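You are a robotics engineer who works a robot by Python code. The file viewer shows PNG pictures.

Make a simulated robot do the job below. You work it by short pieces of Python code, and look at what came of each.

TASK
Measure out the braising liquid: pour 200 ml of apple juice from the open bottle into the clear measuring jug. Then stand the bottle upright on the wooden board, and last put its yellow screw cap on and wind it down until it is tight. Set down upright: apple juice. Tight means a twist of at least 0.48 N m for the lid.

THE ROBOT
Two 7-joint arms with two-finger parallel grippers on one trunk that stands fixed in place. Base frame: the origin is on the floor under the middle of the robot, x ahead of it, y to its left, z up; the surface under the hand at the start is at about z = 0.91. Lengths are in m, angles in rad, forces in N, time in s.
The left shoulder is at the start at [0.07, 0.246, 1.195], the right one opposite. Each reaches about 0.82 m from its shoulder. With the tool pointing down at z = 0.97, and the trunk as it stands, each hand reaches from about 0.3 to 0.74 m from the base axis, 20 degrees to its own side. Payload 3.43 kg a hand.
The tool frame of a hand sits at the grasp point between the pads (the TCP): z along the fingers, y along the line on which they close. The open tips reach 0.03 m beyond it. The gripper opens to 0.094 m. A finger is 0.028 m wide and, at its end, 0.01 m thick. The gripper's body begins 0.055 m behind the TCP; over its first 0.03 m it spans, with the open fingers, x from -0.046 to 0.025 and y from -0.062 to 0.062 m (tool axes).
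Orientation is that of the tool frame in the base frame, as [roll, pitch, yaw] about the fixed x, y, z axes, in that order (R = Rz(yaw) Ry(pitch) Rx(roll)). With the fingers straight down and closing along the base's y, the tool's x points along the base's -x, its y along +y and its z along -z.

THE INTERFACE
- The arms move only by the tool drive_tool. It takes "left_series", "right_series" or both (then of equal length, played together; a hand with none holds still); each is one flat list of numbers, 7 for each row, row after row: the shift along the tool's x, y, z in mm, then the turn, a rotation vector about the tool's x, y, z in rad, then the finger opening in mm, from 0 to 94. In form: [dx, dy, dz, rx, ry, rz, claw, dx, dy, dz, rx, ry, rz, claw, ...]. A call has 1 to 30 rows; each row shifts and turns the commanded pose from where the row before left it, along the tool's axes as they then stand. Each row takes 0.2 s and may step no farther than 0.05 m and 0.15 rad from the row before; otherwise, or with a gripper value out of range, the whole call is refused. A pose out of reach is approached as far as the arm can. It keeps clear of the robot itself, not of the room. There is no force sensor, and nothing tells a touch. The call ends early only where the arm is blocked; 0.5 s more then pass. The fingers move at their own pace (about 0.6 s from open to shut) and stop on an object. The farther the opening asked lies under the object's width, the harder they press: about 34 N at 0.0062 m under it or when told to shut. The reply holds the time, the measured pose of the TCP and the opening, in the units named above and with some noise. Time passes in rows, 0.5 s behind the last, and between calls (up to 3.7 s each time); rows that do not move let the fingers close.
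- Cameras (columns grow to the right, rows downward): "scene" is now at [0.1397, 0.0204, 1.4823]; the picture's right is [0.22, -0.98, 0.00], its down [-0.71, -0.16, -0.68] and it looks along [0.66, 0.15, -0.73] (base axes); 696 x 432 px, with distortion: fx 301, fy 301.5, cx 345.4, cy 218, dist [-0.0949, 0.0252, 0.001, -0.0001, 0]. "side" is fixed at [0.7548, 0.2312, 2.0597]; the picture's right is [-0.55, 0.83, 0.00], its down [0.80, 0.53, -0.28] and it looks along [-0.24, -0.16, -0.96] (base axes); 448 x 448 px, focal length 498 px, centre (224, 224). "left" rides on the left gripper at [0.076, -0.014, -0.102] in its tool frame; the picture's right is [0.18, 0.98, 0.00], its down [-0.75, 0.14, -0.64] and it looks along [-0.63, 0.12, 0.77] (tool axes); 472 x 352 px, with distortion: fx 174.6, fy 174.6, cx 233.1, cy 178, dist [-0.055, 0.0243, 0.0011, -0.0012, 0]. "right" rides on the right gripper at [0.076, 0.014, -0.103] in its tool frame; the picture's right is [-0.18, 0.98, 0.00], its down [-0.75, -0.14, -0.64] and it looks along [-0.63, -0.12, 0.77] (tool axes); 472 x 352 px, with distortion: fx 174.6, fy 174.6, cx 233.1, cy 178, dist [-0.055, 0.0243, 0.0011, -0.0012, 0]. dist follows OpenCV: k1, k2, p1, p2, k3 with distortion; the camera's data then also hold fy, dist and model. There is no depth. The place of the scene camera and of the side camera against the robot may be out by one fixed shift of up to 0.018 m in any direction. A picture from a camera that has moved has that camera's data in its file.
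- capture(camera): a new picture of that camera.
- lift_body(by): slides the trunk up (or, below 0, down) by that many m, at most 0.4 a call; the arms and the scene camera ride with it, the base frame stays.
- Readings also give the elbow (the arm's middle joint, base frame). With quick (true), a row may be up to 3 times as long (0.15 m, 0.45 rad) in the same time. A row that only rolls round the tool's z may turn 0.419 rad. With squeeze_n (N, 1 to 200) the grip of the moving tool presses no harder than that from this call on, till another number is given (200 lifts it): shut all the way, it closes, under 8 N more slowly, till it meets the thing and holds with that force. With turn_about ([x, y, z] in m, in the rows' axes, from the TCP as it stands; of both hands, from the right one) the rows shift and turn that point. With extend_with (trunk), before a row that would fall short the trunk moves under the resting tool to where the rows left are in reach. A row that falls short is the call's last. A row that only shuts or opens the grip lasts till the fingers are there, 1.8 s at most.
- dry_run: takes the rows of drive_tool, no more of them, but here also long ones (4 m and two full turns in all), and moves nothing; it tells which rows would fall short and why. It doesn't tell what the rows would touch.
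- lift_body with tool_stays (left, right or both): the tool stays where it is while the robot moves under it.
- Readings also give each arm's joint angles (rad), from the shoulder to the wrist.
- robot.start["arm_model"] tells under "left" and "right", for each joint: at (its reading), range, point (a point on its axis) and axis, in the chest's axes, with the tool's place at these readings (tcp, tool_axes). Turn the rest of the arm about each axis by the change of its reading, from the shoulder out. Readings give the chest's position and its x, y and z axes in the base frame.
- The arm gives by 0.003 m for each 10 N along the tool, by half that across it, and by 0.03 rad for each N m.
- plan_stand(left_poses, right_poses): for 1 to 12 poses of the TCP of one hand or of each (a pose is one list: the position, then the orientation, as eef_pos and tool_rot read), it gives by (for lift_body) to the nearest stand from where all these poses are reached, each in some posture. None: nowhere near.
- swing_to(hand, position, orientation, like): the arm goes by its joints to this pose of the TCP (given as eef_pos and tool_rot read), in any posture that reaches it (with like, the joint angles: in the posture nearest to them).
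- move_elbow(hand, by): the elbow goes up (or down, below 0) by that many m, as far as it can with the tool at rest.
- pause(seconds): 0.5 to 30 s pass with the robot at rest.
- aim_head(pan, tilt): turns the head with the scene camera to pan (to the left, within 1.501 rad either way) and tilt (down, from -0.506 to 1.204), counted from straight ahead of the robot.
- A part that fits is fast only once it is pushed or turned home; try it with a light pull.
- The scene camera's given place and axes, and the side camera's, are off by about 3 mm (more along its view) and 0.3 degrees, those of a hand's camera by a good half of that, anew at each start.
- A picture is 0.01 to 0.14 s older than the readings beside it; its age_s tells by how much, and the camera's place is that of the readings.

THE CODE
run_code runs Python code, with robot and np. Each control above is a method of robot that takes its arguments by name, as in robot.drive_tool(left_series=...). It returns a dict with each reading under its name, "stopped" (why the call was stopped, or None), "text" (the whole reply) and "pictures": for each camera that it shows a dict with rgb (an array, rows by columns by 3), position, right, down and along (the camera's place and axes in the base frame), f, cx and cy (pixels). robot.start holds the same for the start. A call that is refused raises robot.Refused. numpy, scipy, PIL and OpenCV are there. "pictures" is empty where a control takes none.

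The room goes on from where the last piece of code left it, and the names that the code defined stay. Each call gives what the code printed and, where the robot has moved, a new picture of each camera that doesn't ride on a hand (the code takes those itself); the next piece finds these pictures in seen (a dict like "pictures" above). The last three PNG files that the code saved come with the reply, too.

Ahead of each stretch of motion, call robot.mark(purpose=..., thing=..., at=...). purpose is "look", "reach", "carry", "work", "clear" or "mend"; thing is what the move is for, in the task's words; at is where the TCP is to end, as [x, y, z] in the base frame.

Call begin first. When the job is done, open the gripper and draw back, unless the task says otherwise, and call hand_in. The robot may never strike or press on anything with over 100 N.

Request:
begin()

```text
The code runs in /workdir/runs/start0.
time_s: 0.0
left_eef_pos: [0.4903, 0.3543, 1.3158]
left_tool_rot: [-3.141, 0.0, -3.14]
left_finger_gap: 0.0939
left_joint angles: [2.875, -0.033, -0.36, 1.302, 0.757, -1.95, 0.298]
left_elbow: [0.1751, 0.246, 1.4664]
right_eef_pos: [0.4886, -0.0307, 1.3368]
right_tool_rot: [3.141, 0.001, 3.141]
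right_finger_gap: 0.094
right_joint angles: [2.676, -0.038, 0.719, 1.012, 0.473, -2.157, 1.377]
right_elbow: [0.2193, -0.2149, 1.4415]
trunk travel left (down, up): [-0.775, 0.065]
chest position: [-0.0006, -0.0001, 1.1952]
chest axes: [[1.0, -0.0002, -0.0001], [0.0002, 1.0, -0.0001], [0.0001, 0.0001, 1.0]]
head pan, tilt: [0.222, 0.822]
at 0 s; pictures: scene, side
```

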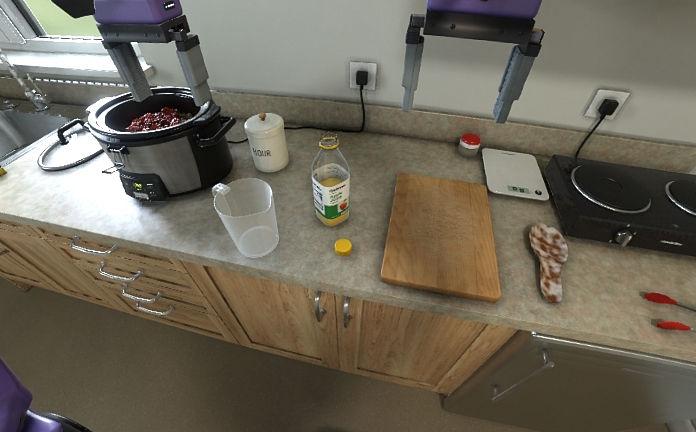

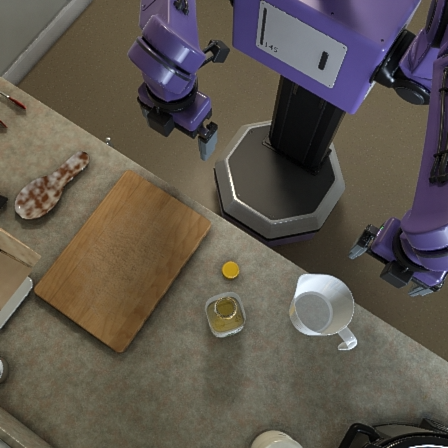

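```python
import json, cv2
from PIL import Image
s=robot.start
for k,v in s.items():
    if k=='pictures':
        for c,p in v.items():
            print(c,{a:(b if a!='rgb' else b.shape) for a,b in p.items()})
    else: print(k,v)
def up(img,box,sc,name):
    x0,y0,x1,y1=box
    im=Image.fromarray(img[y0:y1,x0:x1]).resize(((x1-x0)*sc,(y1-y0)*sc),Image.BICUBIC); im.save(name)
up(s['pictures']['scene']['rgb'],(195,115,395,275),6,'a.png')
up(s['pictures']['side']['rgb'],(190,240,370,370),6,'b.png')
```

```text
stopped None
text time_s: 0.0
left_eef_pos: [0.4903, 0.3543, 1.3158]
left_tool_rot: [-3.141, 0.0, -3.14]
left_finger_gap: 0.0939
left_joint angles: [2.875, -0.033, -0.36, 1.302, 0.757, -1.95, 0.298]
left_elbow: [0.1751, 0.246, 1.4664]
right_eef_pos: [0.4886, -0.0307, 1.3368]
right_tool_rot: [3.141, 0.001, 3.141]
right_finger_gap: 0.094
right_joint angles: [2.676, -0.038, 0.719, 1.012, 0.473, -2.157, 1.377]
right_elbow: [0.2193, -0.2149, 1.4415]
trunk travel left (down, up): [-0.775, 0.065]
chest position: [-0.0006, -0.0001, 1.1952]
chest axes: [[1.0, -0.0002, -0.0001], [0.0002, 1.0, -0.0001], [0.0001, 0.0001, 1.0]]
head pan, tilt: [0.222, 0.822]
time_s 0.0
left_eef_pos [0.4903, 0.3543, 1.3158]
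left_tool_rot [-3.141, 0.0, -3.14]
left_finger_gap 0.0939
left_joint angles [2.875, -0.033, -0.36, 1.302, 0.757, -1.95, 0.298]
left_elbow [0.1751, 0.246, 1.4664]
right_eef_pos [0.4886, -0.0307, 1.3368]
right_tool_rot [3.141, 0.001, 3.141]
right_finger_gap 0.094
right_joint angles [2.676, -0.038, 0.719, 1.012, 0.473, -2.157, 1.377]
right_elbow [0.2193, -0.2149, 1.4415]
trunk travel left (down, up) [-0.775, 0.065]
chest position [-0.0006, -0.0001, 1.1952]
chest axes [[1.0, -0.0002, -0.0001], [0.0002, 1.0, -0.0001], [0.0001, 0.0001, 1.0]]
head pan, tilt [0.222, 0.822]
scene {'position': array([0.1397, 0.0204, 1.4823]), 'right': array([ 2.201e-01, -9.755e-01,  1.000e-04]), 'down': array([-0.715 , -0.1614, -0.6803]), 'along': array([ 0.6636,  0.1497, -0.733 ]), 'f': 301.0, 'cx': 345.4, 'cy': 218.0, 'fy': 301.5, 'dist': array([-0.0949,  0.0252,  0.001 , -0.0001,  0.    ]), 'model': 'radial', 'age_s': 0.034, 'rgb': (432, 696, 3)}
right {'position': array([ 0.4132, -0.0172,  1.4391]), 'right': array([ 1.841e-01,  9.830e-01, -3.000e-04]), 'down': array([ 0.7523, -0.1407,  0.6437]), 'along': array([ 0.6327, -0.1187, -0.7653]), 'f': 174.6, 'cx': 233.1, 'cy': 178.0, 'fy': 174.6, 'dist': array([-0.055 ,  0.0243,  0.0011, -0.0012,  0.    ]), 'model': 'radial', 'age_s': 0.038, 'rgb': (352, 472, 3)}
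left {'position': array([0.4146, 0.3392, 1.4175]), 'right': array([-1.853e-01,  9.827e-01,  8.000e-04]), 'down': array([0.7526, 0.1414, 0.643 ]), 'along': array([ 0.6318,  0.1197, -0.7658]), 'f': 174.6, 'cx': 233.1, 'cy': 178.0, 'fy': 174.6, 'dist': array([-0.055 ,  0.0243,  0.0011, -0.0012,  0.    ]), 'model': 'radial', 'age_s': 0.022, 'rgb': (352, 472, 3)}
side {'position': array([0.7548, 0.2312, 2.0597]), 'right': array([-0.5544,  0.8323,  0.    ]), 'down': array([ 0.798 ,  0.5316, -0.2839]), 'along': array([-0.2363, -0.1574, -0.9588]), 'f': 497.6, 'cx': 224.0, 'cy': 224.0, 'age_s': 0.036, 'rgb': (448, 448, 3)}
arm_model {'left': {'at': [2.87368, -0.03281, -0.35867, 1.30271, 0.75817, -1.94918, 0.29897], 'range': [[-1.15192, 2.96706], [-0.40143, 2.56563], [-2.56563, 2.56563], [0.03491, 2.51327], [-2.86234, 2.86234], [-2.86234, 2.86234], [-3.00197, 3.00197]], 'point': [[0.0698, 0.177, 0.0001], [0.0698, 0.2462, 0.0001], [0.0928, 0.2433, 0.0838], [0.1733, 0.247, 0.2722], [0.2747, 0.2786, 0.3045], [0.4894, 0.3536, 0.3107], [0.4894, 0.3536, 0.2557]], 'axis': [[0.0, -1.0, -0.0001], [-0.9644, 0.0, 0.2646], [-0.2644, 0.0329, -0.9638], [-0.3305, 0.9358, 0.1226], [-0.9437, -0.3297, -0.0272], [-0.2553, -0.8276, 0.4999], [-0.0003, -0.0002, 1.0]], 'slides': [False, False, False, False, False, False, False], 'tcp': [0.4894, 0.3536, 0.1207], 'tool_axes': [[-1.0, 0.0001, -0.0003], [0.0002, 1.0, 0.0002], [0.0003, 0.0002, -1.0]]}, 'right': {'at': [2.67542, -0.03892, 0.71925, 1.01299, 0.47229, -2.15635, 1.37776], 'range': [[-1.15192, 2.96706], [-0.40143, 2.56563], [-2.56563, 2.56563], [0.03491, 2.51327], [-2.86234, 2.86234], [-2.86234, 2.86234], [-3.00197, 3.00197]], 'point': [[0.0698, -0.1772, 0.0001], [0.0698, -0.2464, 0.0001], [0.1088, -0.243, 0.0776], [0.2194, -0.2156, 0.2478], [0.3058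, -0.163, 0.2938], [0.4873, -0.0313, 0.3316], [0.4874, -0.0313, 0.2766]], 'axis': [[0.0, -1.0, -0.0001], [0.8934, 0.0, -0.4494], [0.449, 0.0387, 0.8927], [-0.6017, 0.7517, 0.27], [0.7981, 0.5791, 0.1664], [0.8509, -0.1658, -0.4985], [0.0021, 0.0008, -1.0]], 'slides': [False, False, False, False, False, False, False], 'tcp': [0.4877, -0.0312, 0.1416], 'tool_axes': [[-1.0, 0.0001, -0.0021], [0.0001, 1.0, 0.0008], [0.0021, 0.0008, -1.0]]}}
at 0 s; pictures: a.png, b.png
```

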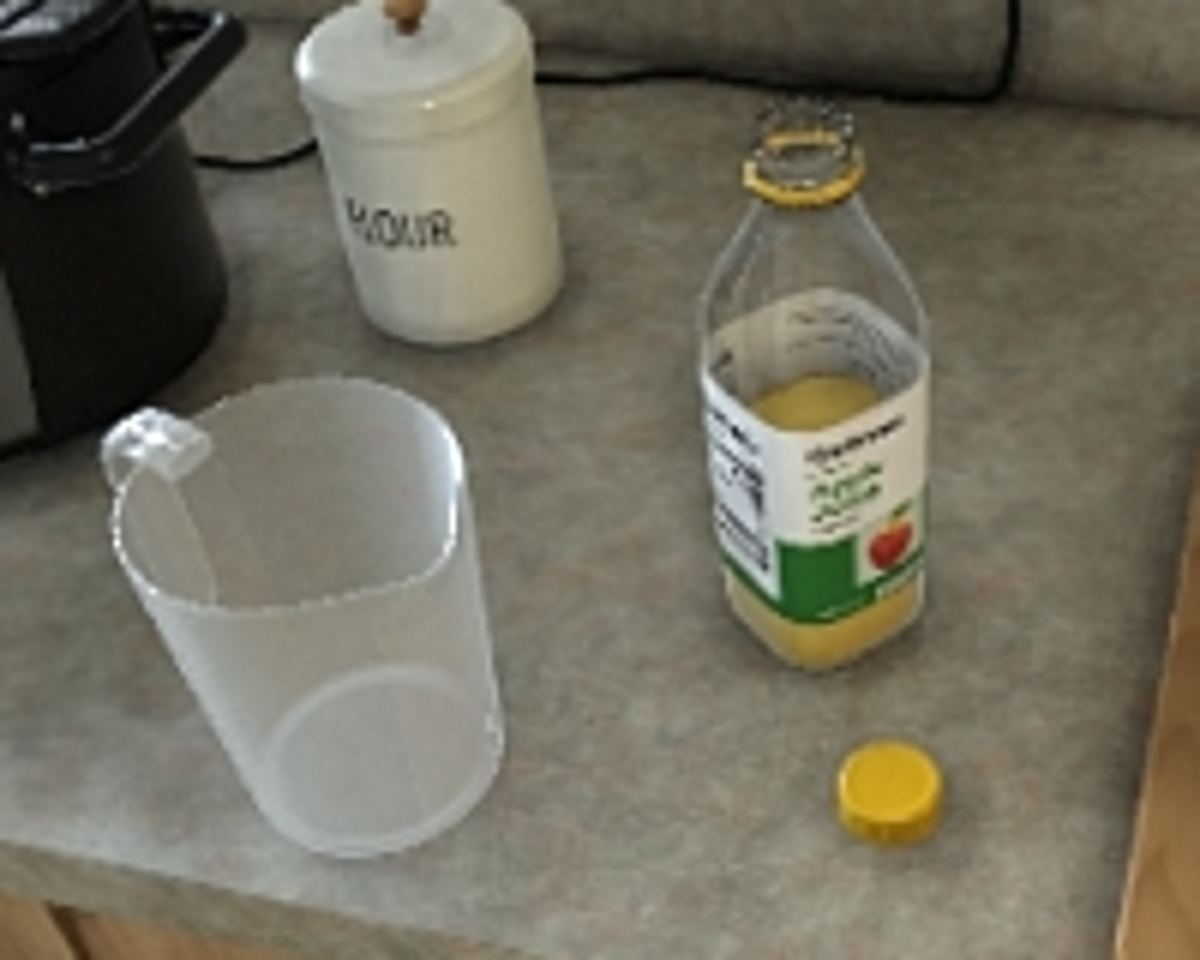

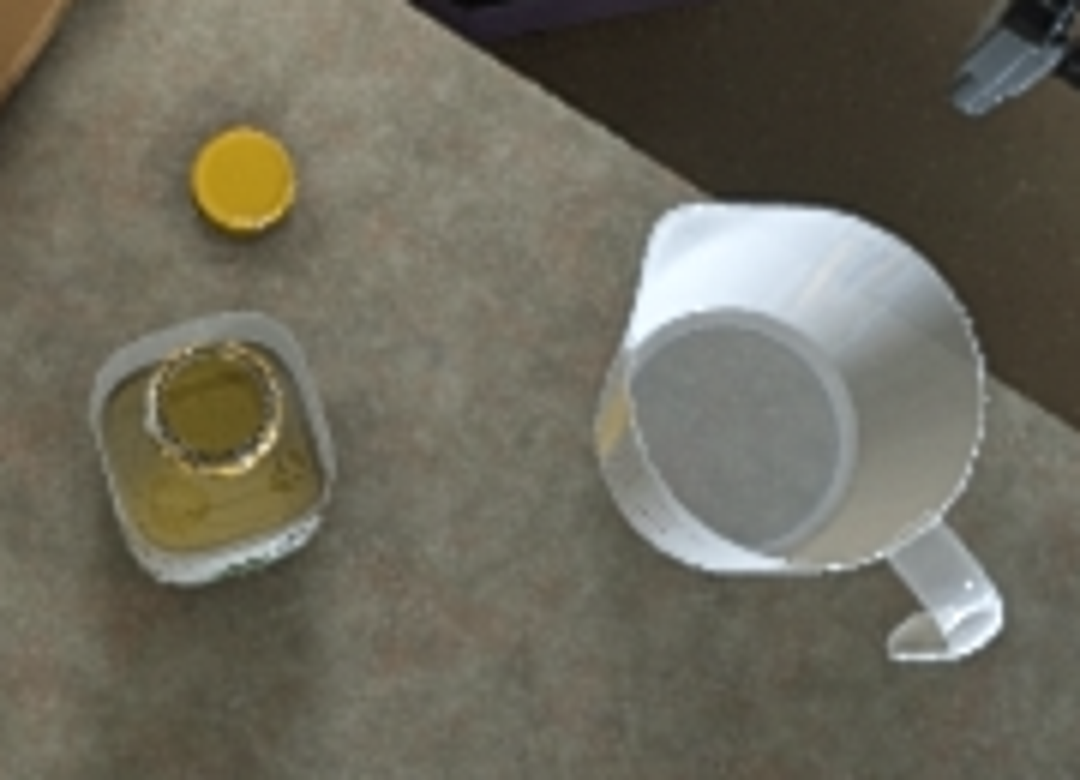

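```python
from scipy.spatial.transform import Rotation as Rot
from scipy.optimize import least_squares
P0=s['pictures']
def K(p): return np.array([[p['f'],0,p['cx']],[0,p.get('fy',p['f']),p['cy']],[0,0,1.]])
def D(p): return np.array(p.get('dist',np.zeros(5)),float)
def RC(p):
    M=np.array([p['right'],p['down'],p['along']],float)
    u,_,vt=np.linalg.svd(M); return u@vt
def ray(p,uv):
    n=cv2.undistortPointsIter(np.array([[uv]],float),K(p),D(p),None,None,(3,100,1e-9))[0,0]
    d=RC(p).T@np.array([n[0],n[1],1.]); return d/np.linalg.norm(d)
def onz(p,uv,z):
    d=ray(p,uv); o=np.array(p['position']); return o+d*(z-o[2])/d[2]
def proj(p,X):
    X=np.atleast_2d(np.array(X,float)); c=(X-np.array(p['position']))@RC(p).T
    return cv2.projectPoints(c,np.zeros(3),np.zeros(3),K(p),D(p))[0][:,0]
def tri(obs):
    A=np.zeros((3,3));b=np.zeros(3)
    for p,uv in obs:
        d=ray(p,uv);M=np.eye(3)-np.outer(d,d);A+=M;b+=M@np.array(p['position'])
    X=np.linalg.solve(A,b)
    return X,[np.round(proj(p,X)[0]-uv,2) for p,uv in obs]
np.set_printoptions(precision=4,suppress=True,linewidth=150)
up(P0['left']['rgb'],(0,0,472,352),3,'a.png')
up(P0['right']['rgb'],(0,0,472,352),3,'b.png')
up(P0['scene']['rgb'],(0,0,696,432),2,'c.png')
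```

```text
at 0 s; pictures: a.png, b.png, c.png
```

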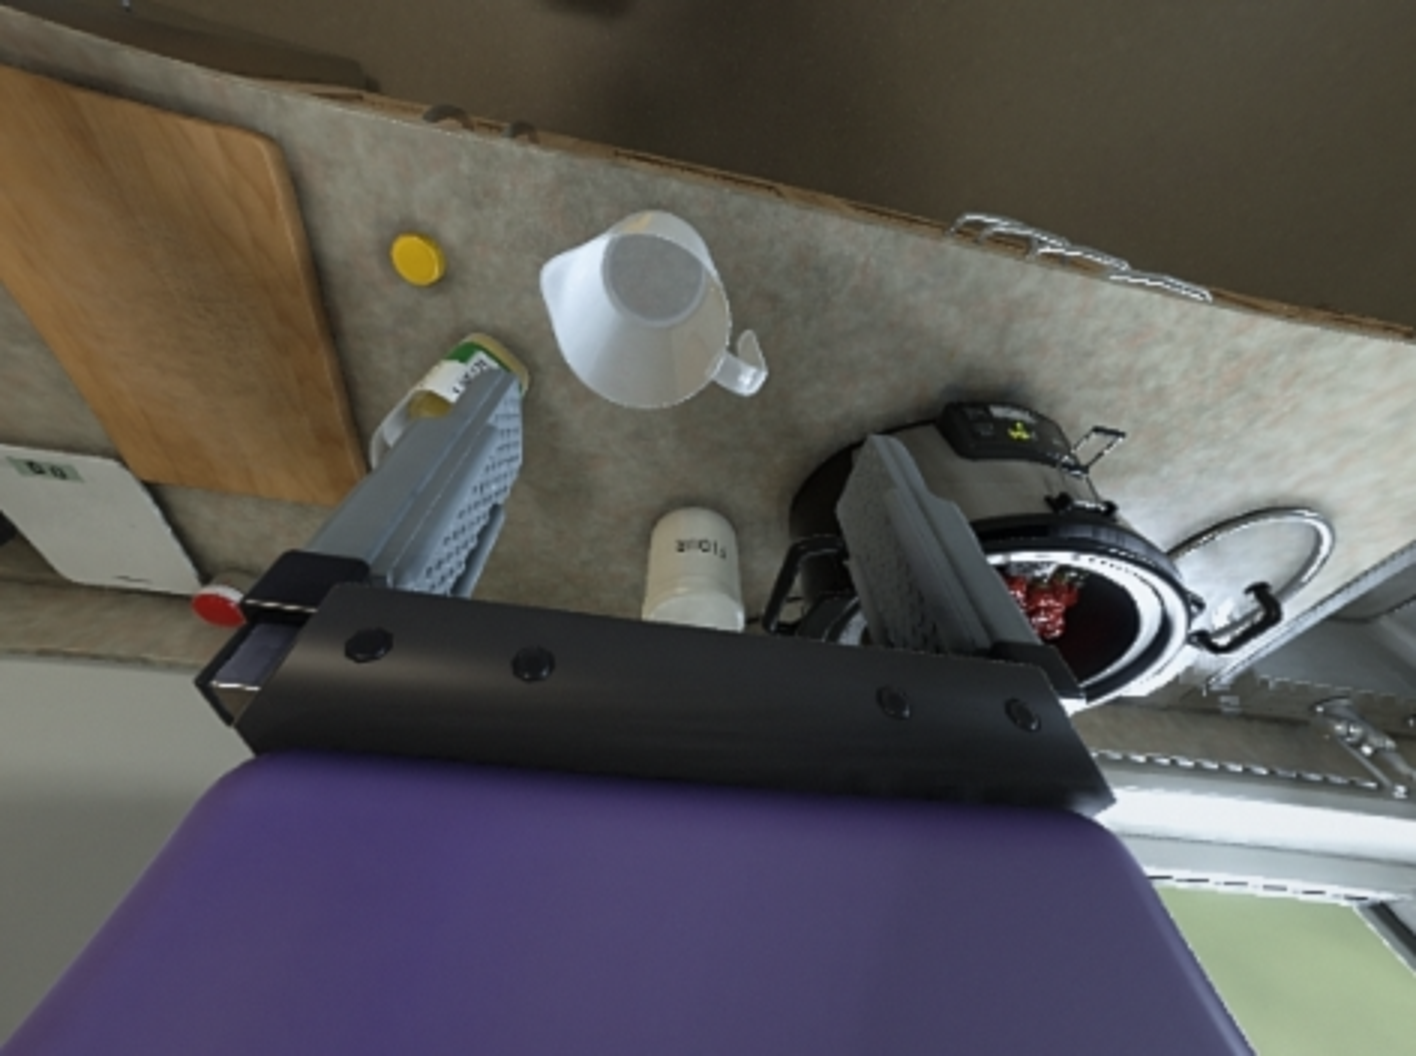

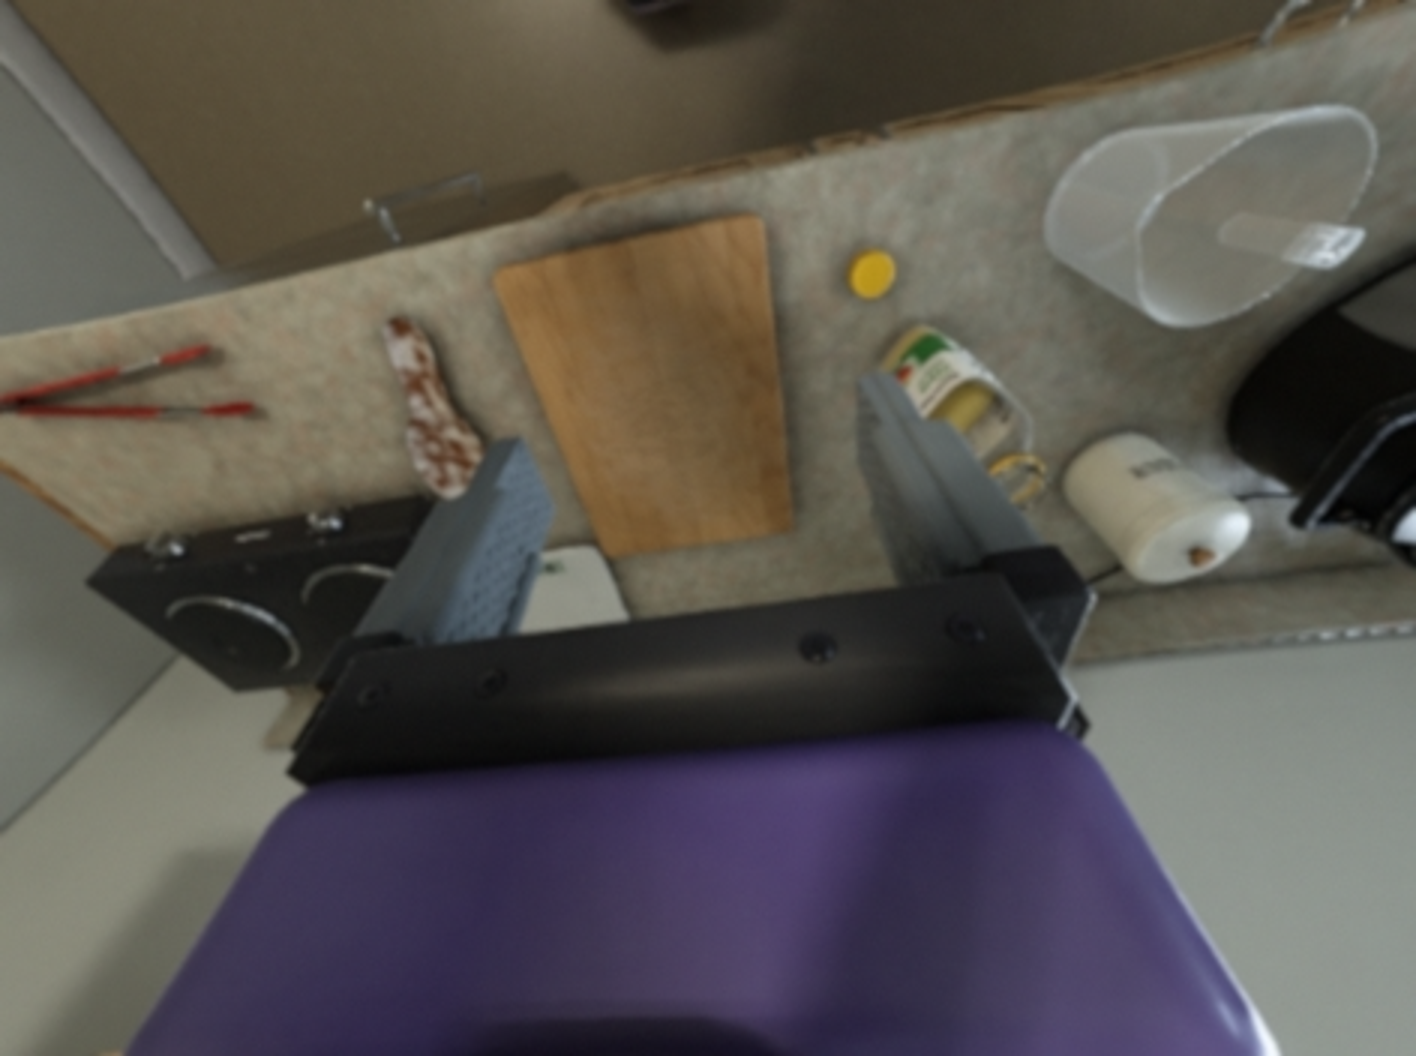

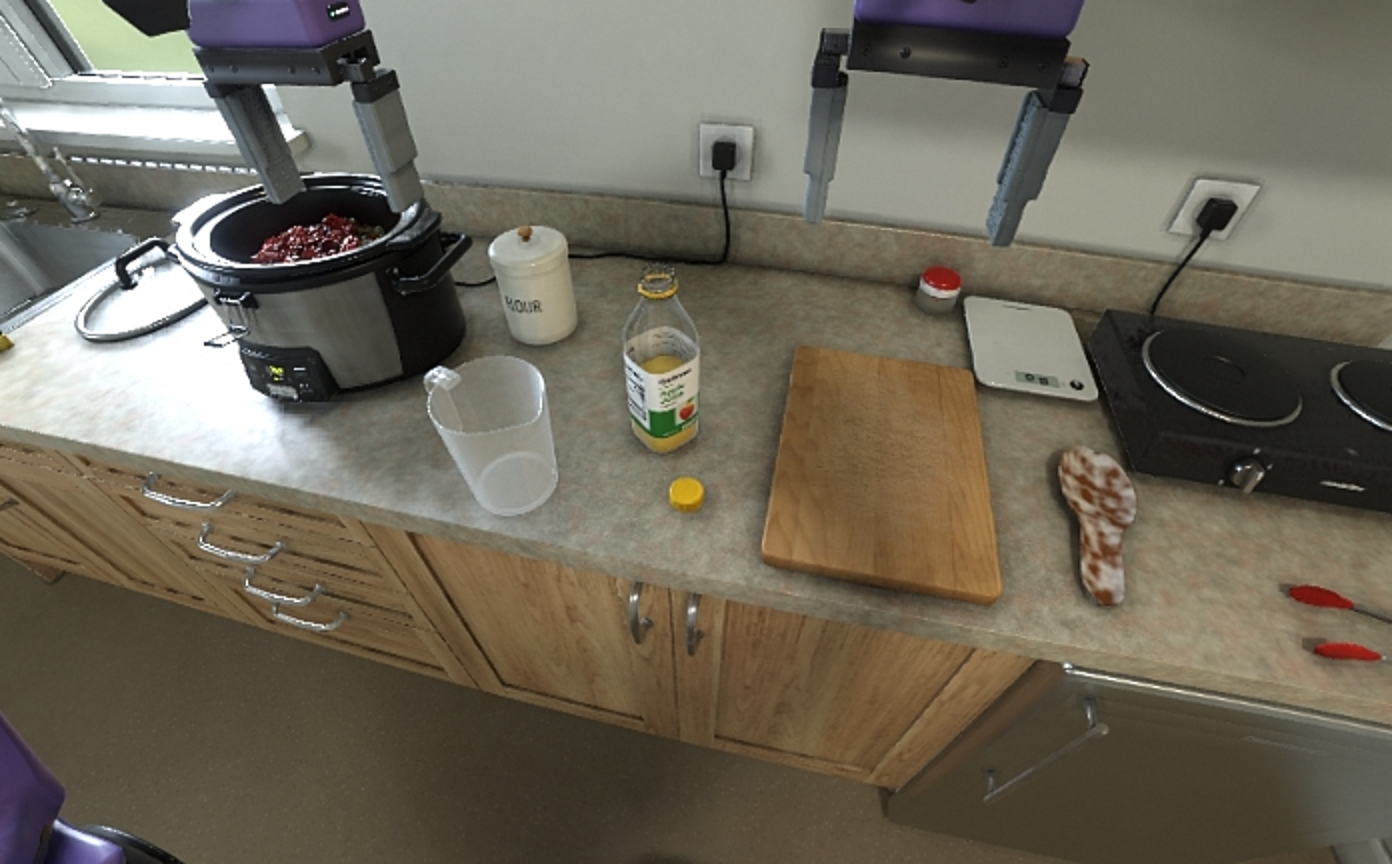

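```python
def cap(c,n=6):
    ps=[robot.capture(camera=c)['pictures'][c] for _ in range(n)]
    p=dict(ps[-1]); p['rgb']=np.clip(np.mean([q['rgb'].astype(float) for q in ps],0)+.5,0,255).astype(np.uint8)
    for k in ['position','right','down','along']: p[k]=np.mean([q[k] for q in ps],0)
    return p
A={c:cap(c,8) for c in ['scene','side','left','right']}
for c in A: print(c,A[c]['position'],A[c]['along'])
from PIL import ImageDraw
def zoom(p,box,sc,name,pts=None,grid=10,lines=None,gain=None):
    x0,y0,x1,y1=box
    a=p['rgb'][y0:y1,x0:x1]
    if gain: a=np.clip((a.astype(float)-gain[0])*255/(gain[1]-gain[0]),0,255).astype(np.uint8)
    im=Image.fromarray(a).resize(((x1-x0)*sc,(y1-y0)*sc),Image.BICUBIC)
    d=ImageDraw.Draw(im)
    T=lambda u,v:((u-x0+.5)*sc,(v-y0+.5)*sc)
    if grid:
        for u in range((x0+grid-1)//grid*grid,x1,grid):
            X,_=T(u,0); d.line([X,0,X,10],fill=(255,0,0)); d.text((X+2,10),str(u),fill=(255,0,0))
        for v in range((y0+grid-1)//grid*grid,y1,grid):
            _,Y=T(0,v); d.line([0,Y,10,Y],fill=(255,0,0)); d.text((12,Y-5),str(v),fill=(255,0,0))
    if pts is not None:
        for u,v in pts:
            X,Y=T(u,v); d.ellipse([X-1.5,Y-1.5,X+1.5,Y+1.5],fill=(255,0,0))
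    if lines:
        for L,col in lines:
            d.line([T(u,v) for u,v in L],fill=col,width=1)
    if name: im.save(name)
    return im
zoom(A['scene'],(200,165,300,265),11,'a.png',gain=(80,220))
zoom(A['left'],(165,55,275,150),11,'b.png',gain=(80,240))
zoom(A['scene'],(295,120,375,265),8,'c.png')
```

```text
scene [0.1397 0.0204 1.4823] [ 0.6636  0.1497 -0.733 ]
side [0.7548 0.2312 2.0597] [-0.2363 -0.1574 -0.9588]
left [0.4146 0.3392 1.4175] [ 0.6318  0.1197 -0.7658]
right [ 0.4132 -0.0172  1.4391] [ 0.6327 -0.1187 -0.7653]
at 0 s; pictures: a.png, b.png, c.png
```

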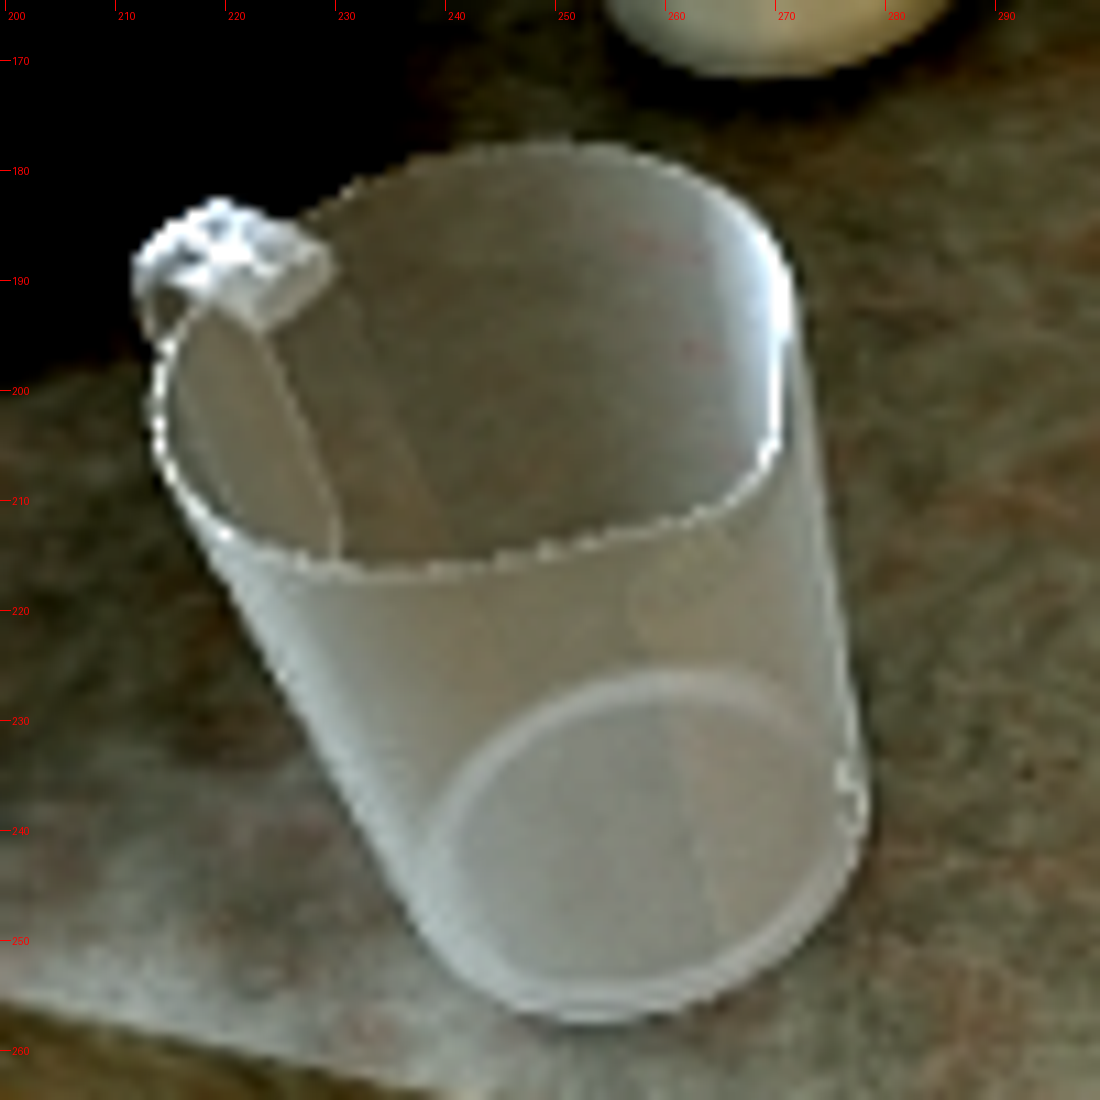

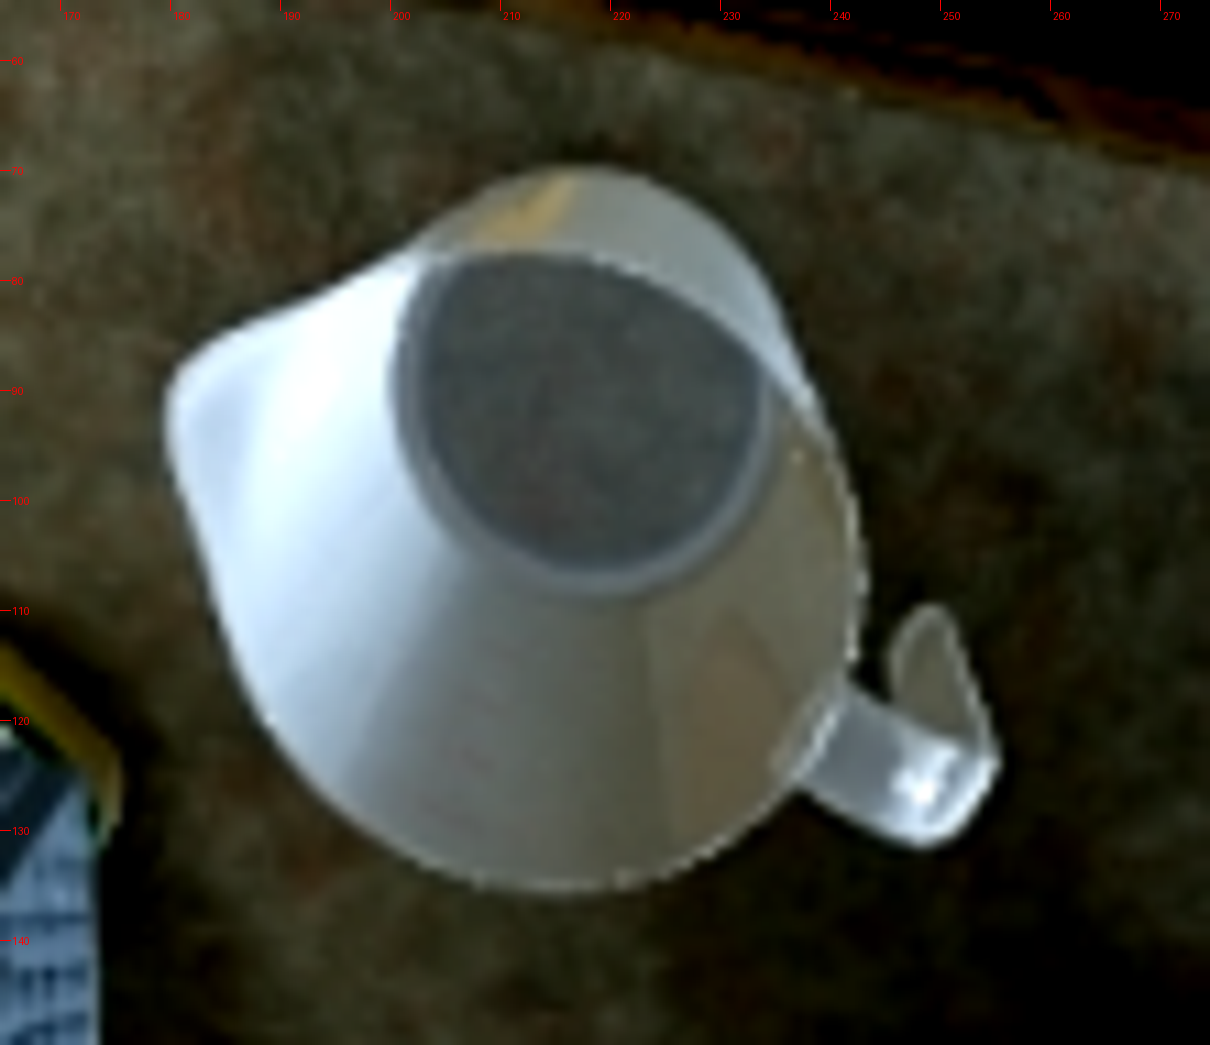

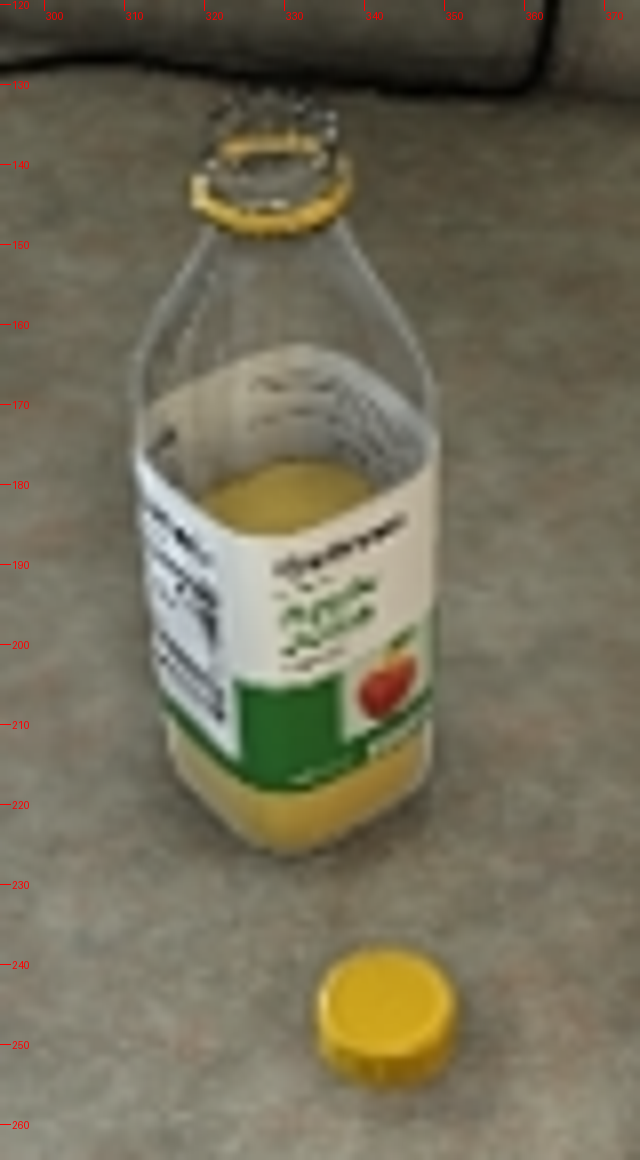

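```python
def ortho(p,z,xr=(0.40,0.95),yr=(-0.35,0.55),res=0.001):
    xs=np.arange(xr[1],xr[0],-res); ys=np.arange(yr[1],yr[0],-res)
    X,Y=np.meshgrid(xs,ys,indexing='ij')
    W=np.stack([X,Y,np.full_like(X,z)],-1).reshape(-1,3)
    uv=projf(p,W).reshape(X.shape+(2,)).astype(np.float32)
    return cv2.remap(p['rgb'],uv[...,0],uv[...,1],cv2.INTER_CUBIC)
def projf(p,X):
    X=np.atleast_2d(np.array(X,float)); c=(X-np.array(p['position']))@RC(p).T
    x=c[:,0]/c[:,2];y=c[:,1]/c[:,2];k1,k2,p1,p2,k3=D(p);r2=x*x+y*y
    g=1+k1*r2+k2*r2*r2+k3*r2**3
    xd=x*g+2*p1*x*y+p2*(r2+2*x*x); yd=y*g+p1*(r2+2*y*y)+2*p2*x*y
    return np.stack([p['f']*xd+p['cx'],p.get('fy',p['f'])*yd+p['cy']],-1)
proj=projf
O={c:ortho(A[c],0.91) for c in A}
Image.fromarray(np.vstack([np.hstack([O['scene'],O['side']]),np.hstack([O['left'],O['right']])])).save('a.png')
```

```text
at 0 s; pictures: a.png
```

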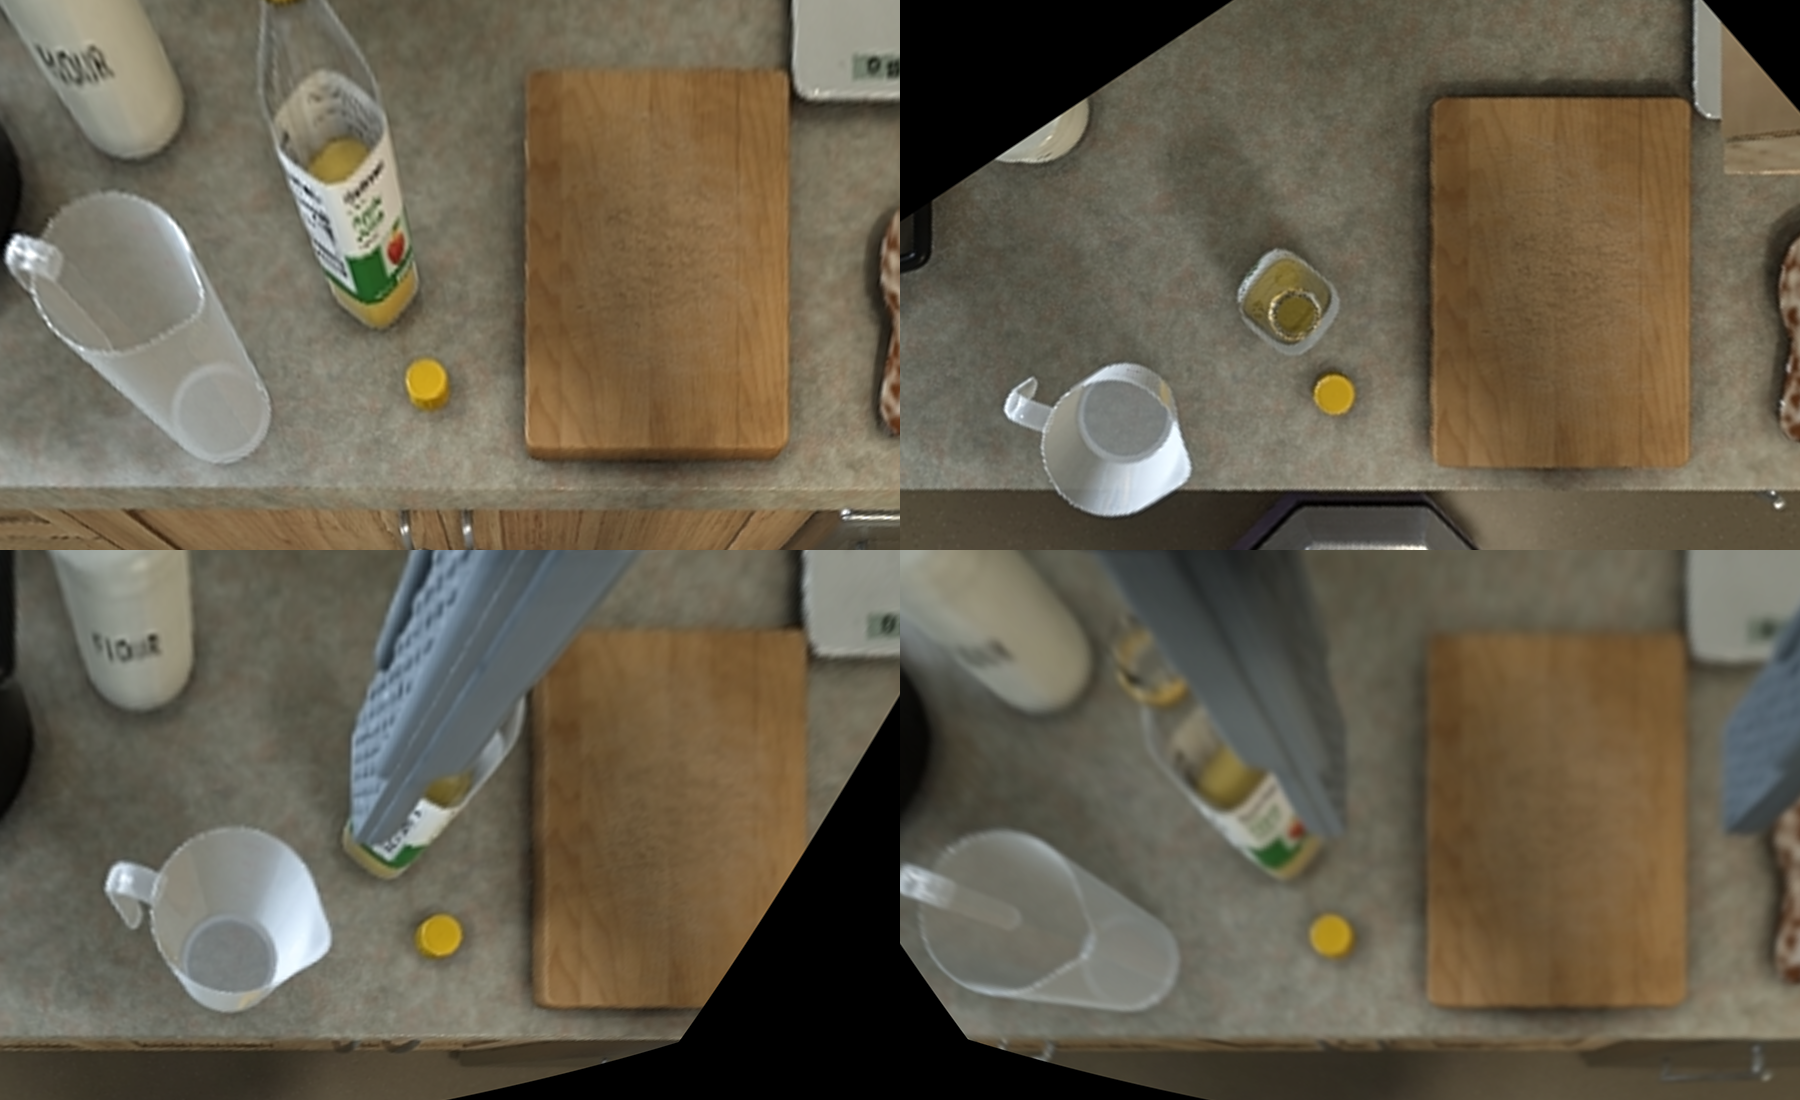

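```python
def bp(im,s1=2.5,s2=12):
    f=im.astype(np.float32)
    f=np.log(f+10)
    g=cv2.GaussianBlur(f,(0,0),s1)-cv2.GaussianBlur(f,(0,0),s2)
    return np.dstack([g.mean(2),3*(g[...,0]-g[...,1])]).astype(np.float32)
B={c:bp(O[c]) for c in O}
def match(a,b,r,c,h=25,m=12):
    t=a[r-h:r+h+1,c-h:c+h+1]; w=b[r-h-m:r+h+m+1,c-h-m:c+h+m+1]
    if w.shape[0]!=2*(h+m)+1 or w.shape[1]!=2*(h+m)+1: return None
    R=cv2.matchTemplate(w,t,cv2.TM_CCOEFF_NORMED)
    i,j=np.unravel_index(R.argmax(),R.shape)
    if i in(0,2*m) or j in(0,2*m): return None
    di=.5*(R[i-1,j]-R[i+1,j])/(R[i-1,j]-2*R[i,j]+R[i+1,j]); dj=.5*(R[i,j-1]-R[i,j+1])/(R[i,j-1]-2*R[i,j]+R[i,j+1])
    return i+di-m,j+dj-m,R[i,j]
cands=[(r,c) for r in range(40,470,35) for c in range(40,860,35)]
M=[]
for r,c in cands:
    if 490<c<825 and r>40: continue
    if r>450: continue
    out={}
    for k in ['scene','left','right']:
        q=match(B['side'],B[k],r,c,h=22,m=10)
        if q and q[2]>0.62: out[k]=np.round(q,2)
    if out: M.append((r,c,out)); print(r,c,out)
```

```text
40 355 {'left': array([-1.32,  0.97,  0.67])}
40 390 {'scene': array([-1.98, -3.9 ,  0.85])}
40 425 {'scene': array([-1.67, -3.6 ,  0.92])}
40 460 {'scene': array([-2.03, -3.37,  0.92]), 'right': array([3.21, 0.7 , 0.88])}
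40 495 {'scene': array([-2.36, -3.72,  0.96]), 'right': array([ 1.65, -0.42,  0.89])}
40 530 {'scene': array([-4.03, -2.99,  0.91]), 'right': array([ 1.17, -0.08,  0.9 ])}
40 565 {'scene': array([-4.05, -3.37,  0.75]), 'right': array([ 1.08, -1.06,  0.83])}
40 600 {'scene': array([-4.2 , -3.67,  0.64]), 'right': array([ 0.7 , -2.41,  0.7 ])}
40 635 {'scene': array([-3.56, -3.21,  0.74]), 'right': array([ 1.26, -2.58,  0.74])}
40 670 {'scene': array([-3.71, -3.12,  0.78]), 'left': array([-2.21,  0.35,  0.87]), 'right': array([ 0.67, -3.09,  0.81])}
40 705 {'scene': array([-5.2 , -2.44,  0.76]), 'left': array([-2.59,  0.61,  0.87]), 'right': array([ 1.46, -3.39,  0.81])}
40 740 {'scene': array([-5.16, -2.74,  0.68]), 'left': array([-2.9 ,  0.13,  0.82]), 'right': array([ 0.42, -4.54,  0.75])}
40 775 {'scene': array([-5.83, -0.7 ,  0.97]), 'left': array([-3.75,  8.63,  0.94]), 'right': array([ 0.18, -7.08,  0.92])}
75 75 {'right': array([0.06, 0.79, 0.64])}
75 285 {'left': array([-0.78,  4.03,  0.64])}
75 320 {'left': array([-0.  ,  2.67,  0.9 ])}
75 390 {'scene': array([-3.83, -3.33,  0.68])}
75 425 {'scene': array([-2.03, -3.73,  0.92])}
75 460 {'scene': array([-2.26, -3.89,  0.95]), 'right': array([2.68, 1.  , 0.83])}
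110 250 {'scene': array([-1.92, -6.31,  0.7 ]), 'left': array([-0.85,  2.31,  0.84])}
110 285 {'left': array([-0.65,  3.15,  0.85])}
110 320 {'left': array([-0.76,  2.96,  0.88])}
110 425 {'scene': array([-2.15, -3.52,  0.94])}
110 460 {'scene': array([-2.36, -3.72,  0.92]), 'right': array([0.57, 2.07, 0.75])}
145 180 {'scene': array([-4.07, -5.17,  0.88]), 'left': array([-0.74,  3.22,  0.88]), 'right': array([0.74, 2.95, 0.89])}
145 215 {'scene': array([-1.44, -3.82,  0.95]), 'left': array([-0.24,  3.73,  0.94])}
145 250 {'scene': array([-1.85, -5.32,  0.78]), 'left': array([-0.23,  2.88,  0.94])}
145 285 {'left': array([-1.23,  2.88,  0.84])}
145 320 {'left': array([-0.93,  2.54,  0.84])}
145 425 {'scene': array([-2.66, -3.52,  0.85])}
145 460 {'scene': array([-2.34, -3.78,  0.93]), 'right': array([1.64, 1.8 , 0.66])}
180 145 {'scene': array([-6.03, -0.34,  0.82]), 'left': array([-3.81,  6.71,  0.87]), 'right': array([-1.33,  3.66,  0.84])}
180 180 {'scene': array([-3.48, -4.17,  0.85]), 'left': array([-1.2 ,  3.86,  0.96]), 'right': array([-0.1 ,  4.66,  0.94])}
180 215 {'scene': array([-1.09, -4.01,  0.91]), 'left': array([-1.36,  3.79,  0.88]), 'right': array([0.93, 2.1 , 0.79])}
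180 250 {'scene': array([-1.63, -4.17,  0.93]), 'left': array([-1.83,  3.37,  0.93])}
180 285 {'left': array([-1.46,  3.33,  0.91])}
180 320 {'left': array([-1.5 ,  0.23,  0.72])}
180 425 {'scene': array([-2.01, -3.99,  0.7 ])}
180 460 {'scene': array([-1.69, -3.73,  0.95])}
215 110 {'left': array([-1.13,  3.83,  0.9 ]), 'right': array([0.24, 5.79, 0.86])}
215 145 {'left': array([-1.21,  3.84,  0.91]), 'right': array([0.19, 4.13, 0.86])}
215 180 {'left': array([-1.18,  3.74,  0.94]), 'right': array([0.85, 5.25, 0.89])}
215 215 {'left': array([-1.29,  3.09,  0.92]), 'right': array([0.16, 3.44, 0.85])}
215 250 {'scene': array([-1.39, -4.09,  0.96]), 'left': array([-1.1 ,  3.17,  0.97])}
215 285 {'left': array([-0.97,  3.06,  0.95])}
215 460 {'scene': array([-2.19, -4.06,  0.96])}
215 845 {'scene': array([-2.75, -1.49,  0.96])}
250 75 {'left': array([-1.38,  4.6 ,  0.91]), 'right': array([-1.47,  6.46,  0.8 ])}
250 110 {'scene': array([-1.27, -4.32,  0.79]), 'left': array([-1.06,  4.02,  0.94]), 'right': array([-1.82,  5.13,  0.78])}
250 145 {'left': array([-0.86,  4.46,  0.94]), 'right': array([-0.96,  4.63,  0.87])}
250 180 {'left': array([-1.67,  3.67,  0.96]), 'right': array([-0.16,  4.72,  0.94])}
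250 215 {'left': array([-1.95,  2.86,  0.83]), 'right': array([-0.53,  3.77,  0.92])}
250 250 {'scene': array([-1.52, -4.16,  0.92]), 'left': array([-2.26,  2.92,  0.74]), 'right': array([0.97, 2.14, 0.81])}
250 285 {'scene': array([-0.01, -6.06,  0.77]), 'left': array([-2.18,  2.89,  0.9 ])}
250 320 {'left': array([-3.74,  1.07,  0.68])}
250 460 {'scene': array([-2.24, -4.13,  0.97]), 'right': array([-2.2 ,  3.46,  0.7 ])}
250 845 {'scene': array([-3.14, -0.38,  0.94])}
285 40 {'left': array([-1.88,  3.05,  0.62])}
285 75 {'left': array([-0.56,  4.16,  0.89])}
285 110 {'scene': array([-0.99, -4.49,  0.74]), 'left': array([-2.81,  3.95,  0.67])}
285 145 {'scene': array([-1.48, -3.51,  0.83])}
285 215 {'right': array([-0.67,  3.74,  0.88])}
285 250 {'scene': array([-1.9 , -3.64,  0.84]), 'right': array([-0.72,  3.63,  0.93])}
285 285 {'scene': array([-1.98, -4.26,  0.97]), 'right': array([0.09, 2.2 , 0.63])}
285 320 {'left': array([-9.36,  5.67,  0.73])}
285 460 {'scene': array([-2.25, -4.08,  0.84]), 'right': array([-2.14,  4.09,  0.72])}
285 845 {'scene': array([-4.03,  0.92,  0.92])}
320 40 {'left': array([-1.25,  4.17,  0.91])}
320 215 {'right': array([-1.96,  3.9 ,  0.62])}
320 250 {'right': array([-2.  ,  4.25,  0.9 ])}
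320 285 {'scene': array([-1.88, -4.71,  0.97]), 'right': array([-1.03,  3.11,  0.93])}
320 460 {'scene': array([-1.8 , -3.27,  0.74]), 'left': array([-2.29,  2.97,  0.69]), 'right': array([-1.13,  1.36,  0.74])}
320 845 {'scene': array([-3.21, -0.79,  0.84]), 'right': array([-1.8 , -5.79,  0.9 ])}
355 40 {'scene': array([-0.96, -7.59,  0.65]), 'left': array([-1.45,  4.17,  0.94])}
355 180 {'scene': array([ 2.87, -7.15,  0.72])}
355 215 {'scene': array([ 0.41, -8.84,  0.8 ])}
355 250 {'right': array([-4.77,  4.74,  0.85])}
355 285 {'scene': array([-1.97, -3.98,  0.82]), 'right': array([-2.09,  3.68,  0.86])}
355 320 {'scene': array([-1.62, -4.51,  0.94]), 'right': array([-2.13,  2.94,  0.92])}
355 460 {'scene': array([-5.52, -1.  ,  0.64]), 'left': array([-7.96,  4.87,  0.65]), 'right': array([-3.88,  2.84,  0.81])}
355 845 {'scene': array([-2.15, -1.51,  0.97]), 'right': array([-2.73, -5.77,  0.94])}
390 40 {'scene': array([-1.55, -4.6 ,  0.95]), 'left': array([-2.06,  4.62,  0.95])}
390 75 {'left': array([-2.42,  4.94,  0.69])}
390 215 {'scene': array([-3.24, -0.42,  0.82])}
390 285 {'scene': array([-1.88, -5.09,  0.75]), 'right': array([-3.69,  3.31,  0.7 ])}
390 320 {'scene': array([-1.56, -4.9 ,  0.96]), 'right': array([-3.04,  2.71,  0.93])}
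390 355 {'scene': array([-1.44, -4.95,  0.95]), 'right': array([-2.84,  2.23,  0.92])}
390 390 {'scene': array([-1.61, -7.37,  0.73]), 'left': array([-3.41,  2.01,  0.95]), 'right': array([-4.57, -3.09,  0.73])}
390 425 {'left': array([-7.74,  3.23,  0.72])}
390 460 {'left': array([-9.17,  6.71,  0.83]), 'right': array([-6.04, -0.19,  0.78])}
390 845 {'scene': array([-2.54, -0.61,  0.88]), 'right': array([-4.13, -5.57,  0.93])}
425 40 {'scene': array([-1.4 , -4.91,  0.95]), 'left': array([-1.88,  4.42,  0.96])}
425 75 {'left': array([-2.15,  3.47,  0.71])}
425 320 {'scene': array([-1.7 , -4.84,  0.92]), 'right': array([-3.11,  3.02,  0.92])}
425 355 {'scene': array([-1.58, -5.04,  0.97]), 'left': array([-3.22,  3.79,  0.84]), 'right': array([-3.71,  2.2 ,  0.95])}
425 390 {'scene': array([-1.52, -4.73,  0.98]), 'left': array([-3.16,  1.87,  0.97]), 'right': array([-3.39,  1.67,  0.95])}
425 425 {'scene': array([-2.94, -2.81,  0.73]), 'left': array([-5.63,  0.92,  0.79]), 'right': array([-5.21,  0.5 ,  0.85])}
425 460 {'scene': array([-3.15, -4.76,  0.66]), 'left': array([-6.28,  2.72,  0.9 ]), 'right': array([-5.49, -0.06,  0.82])}
425 845 {'scene': array([-1.98,  0.08,  0.8 ]), 'right': array([-4.86, -5.27,  0.93])}
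at 0 s; pictures: none, as the robot has not moved
```

```python
def rc2w(r,c): return np.array([0.95-r*0.001,0.55-c*0.001,0.91])
OBS=[]
for r,c,out in M:
    o={k:v for k,v in out.items() if v[2]>0.86}
    if not o or (r<60 and c>740) or c>800: continue
    if (r,c) in [(145,180),(180,145),(180,180),(425,460),(425,425),(390,460)]: continue
    d={'side':proj(A['side'],rc2w(r,c))[0]}
    for k,v in o.items(): d[k]=proj(A[k],rc2w(r+v[0],c+v[1]))[0]
    OBS.append(d)
def adj(p,x):
    q=dict(p); q['position']=np.array(p['position'])+x[:3]
    Rm=Rot.from_rotvec(x[3:6]).as_matrix()
    for k in ['right','down','along']: q[k]=Rm@np.array(p[k])
    return q
names=['scene','side','left','right']
def res(x):
    sh=x[24:27]; z=x[27]
    C={n:adj(A[n],x[6*i:6*i+6]+(np.r_[sh,0,0,0] if i<2 else 0)) for i,n in enumerate(names)}
    r=[]
    for d in OBS:
        W={k:onz(C[k],uv,z) for k,uv in d.items()}
        for k in W:
            if k!='side': r+=list((W[k]-W['side'])[:2]/0.0006)
    for i in range(4):
        sp,sr=(0.003,0.005) if i<2 else (0.002,0.004)
        r+=list(x[6*i:6*i+3]/sp)+list(x[6*i+3:6*i+6]/sr)
    r+=list(sh/0.008)+[(z-0.91)/0.01]
    return np.array(r)
x0=np.zeros(28);x0[27]=.91
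sol=least_squares(res,x0,loss='soft_l1',x_scale=0.003)
x=sol.x;print(x[:24].reshape(4,6),x[24:],np.sqrt(np.mean(sol.fun**2)))
cov=np.linalg.inv(sol.jac.T@sol.jac);print(np.sqrt(np.diag(cov)))
CX={n:x[6*i:6*i+6]+(np.r_[x[24:27],0,0,0] if i<2 else 0) for i,n in enumerate(names)}
C={n:adj(A[n],CX[n]) for n in names}; ZC=x[27]
zoom(C['side'],(195,250,260,345),11,'a.png')
zoom(C['side'],(280,265,365,360),11,'b.png')
zoom(C['right'],(270,70,370,180),10,'c.png')
```

```text
[[ 0.0011 -0.0009 -0.0002  0.0051 -0.0017  0.0033]
 [-0.0005  0.0002 -0.0006  0.0053  0.0013  0.0003]
 [ 0.0007  0.0005 -0.0007  0.0042 -0.0003 -0.0007]
 [-0.001  -0.0002  0.0012  0.0024 -0.0016 -0.001 ]] [ 0.0044 -0.0065 -0.008   0.9088] 0.583219224814502
[0.0028 0.0028 0.0025 0.0014 0.0015 0.0025 0.0028 0.0027 0.0026 0.0031 0.0029 0.0023 0.0018 0.0018 0.0018 0.0018 0.0025 0.0024 0.0019 0.0017 0.0019
 0.002  0.0029 0.0024 0.0033 0.0033 0.0034 0.0032]
at 0 s; pictures: a.png, b.png, c.png
```

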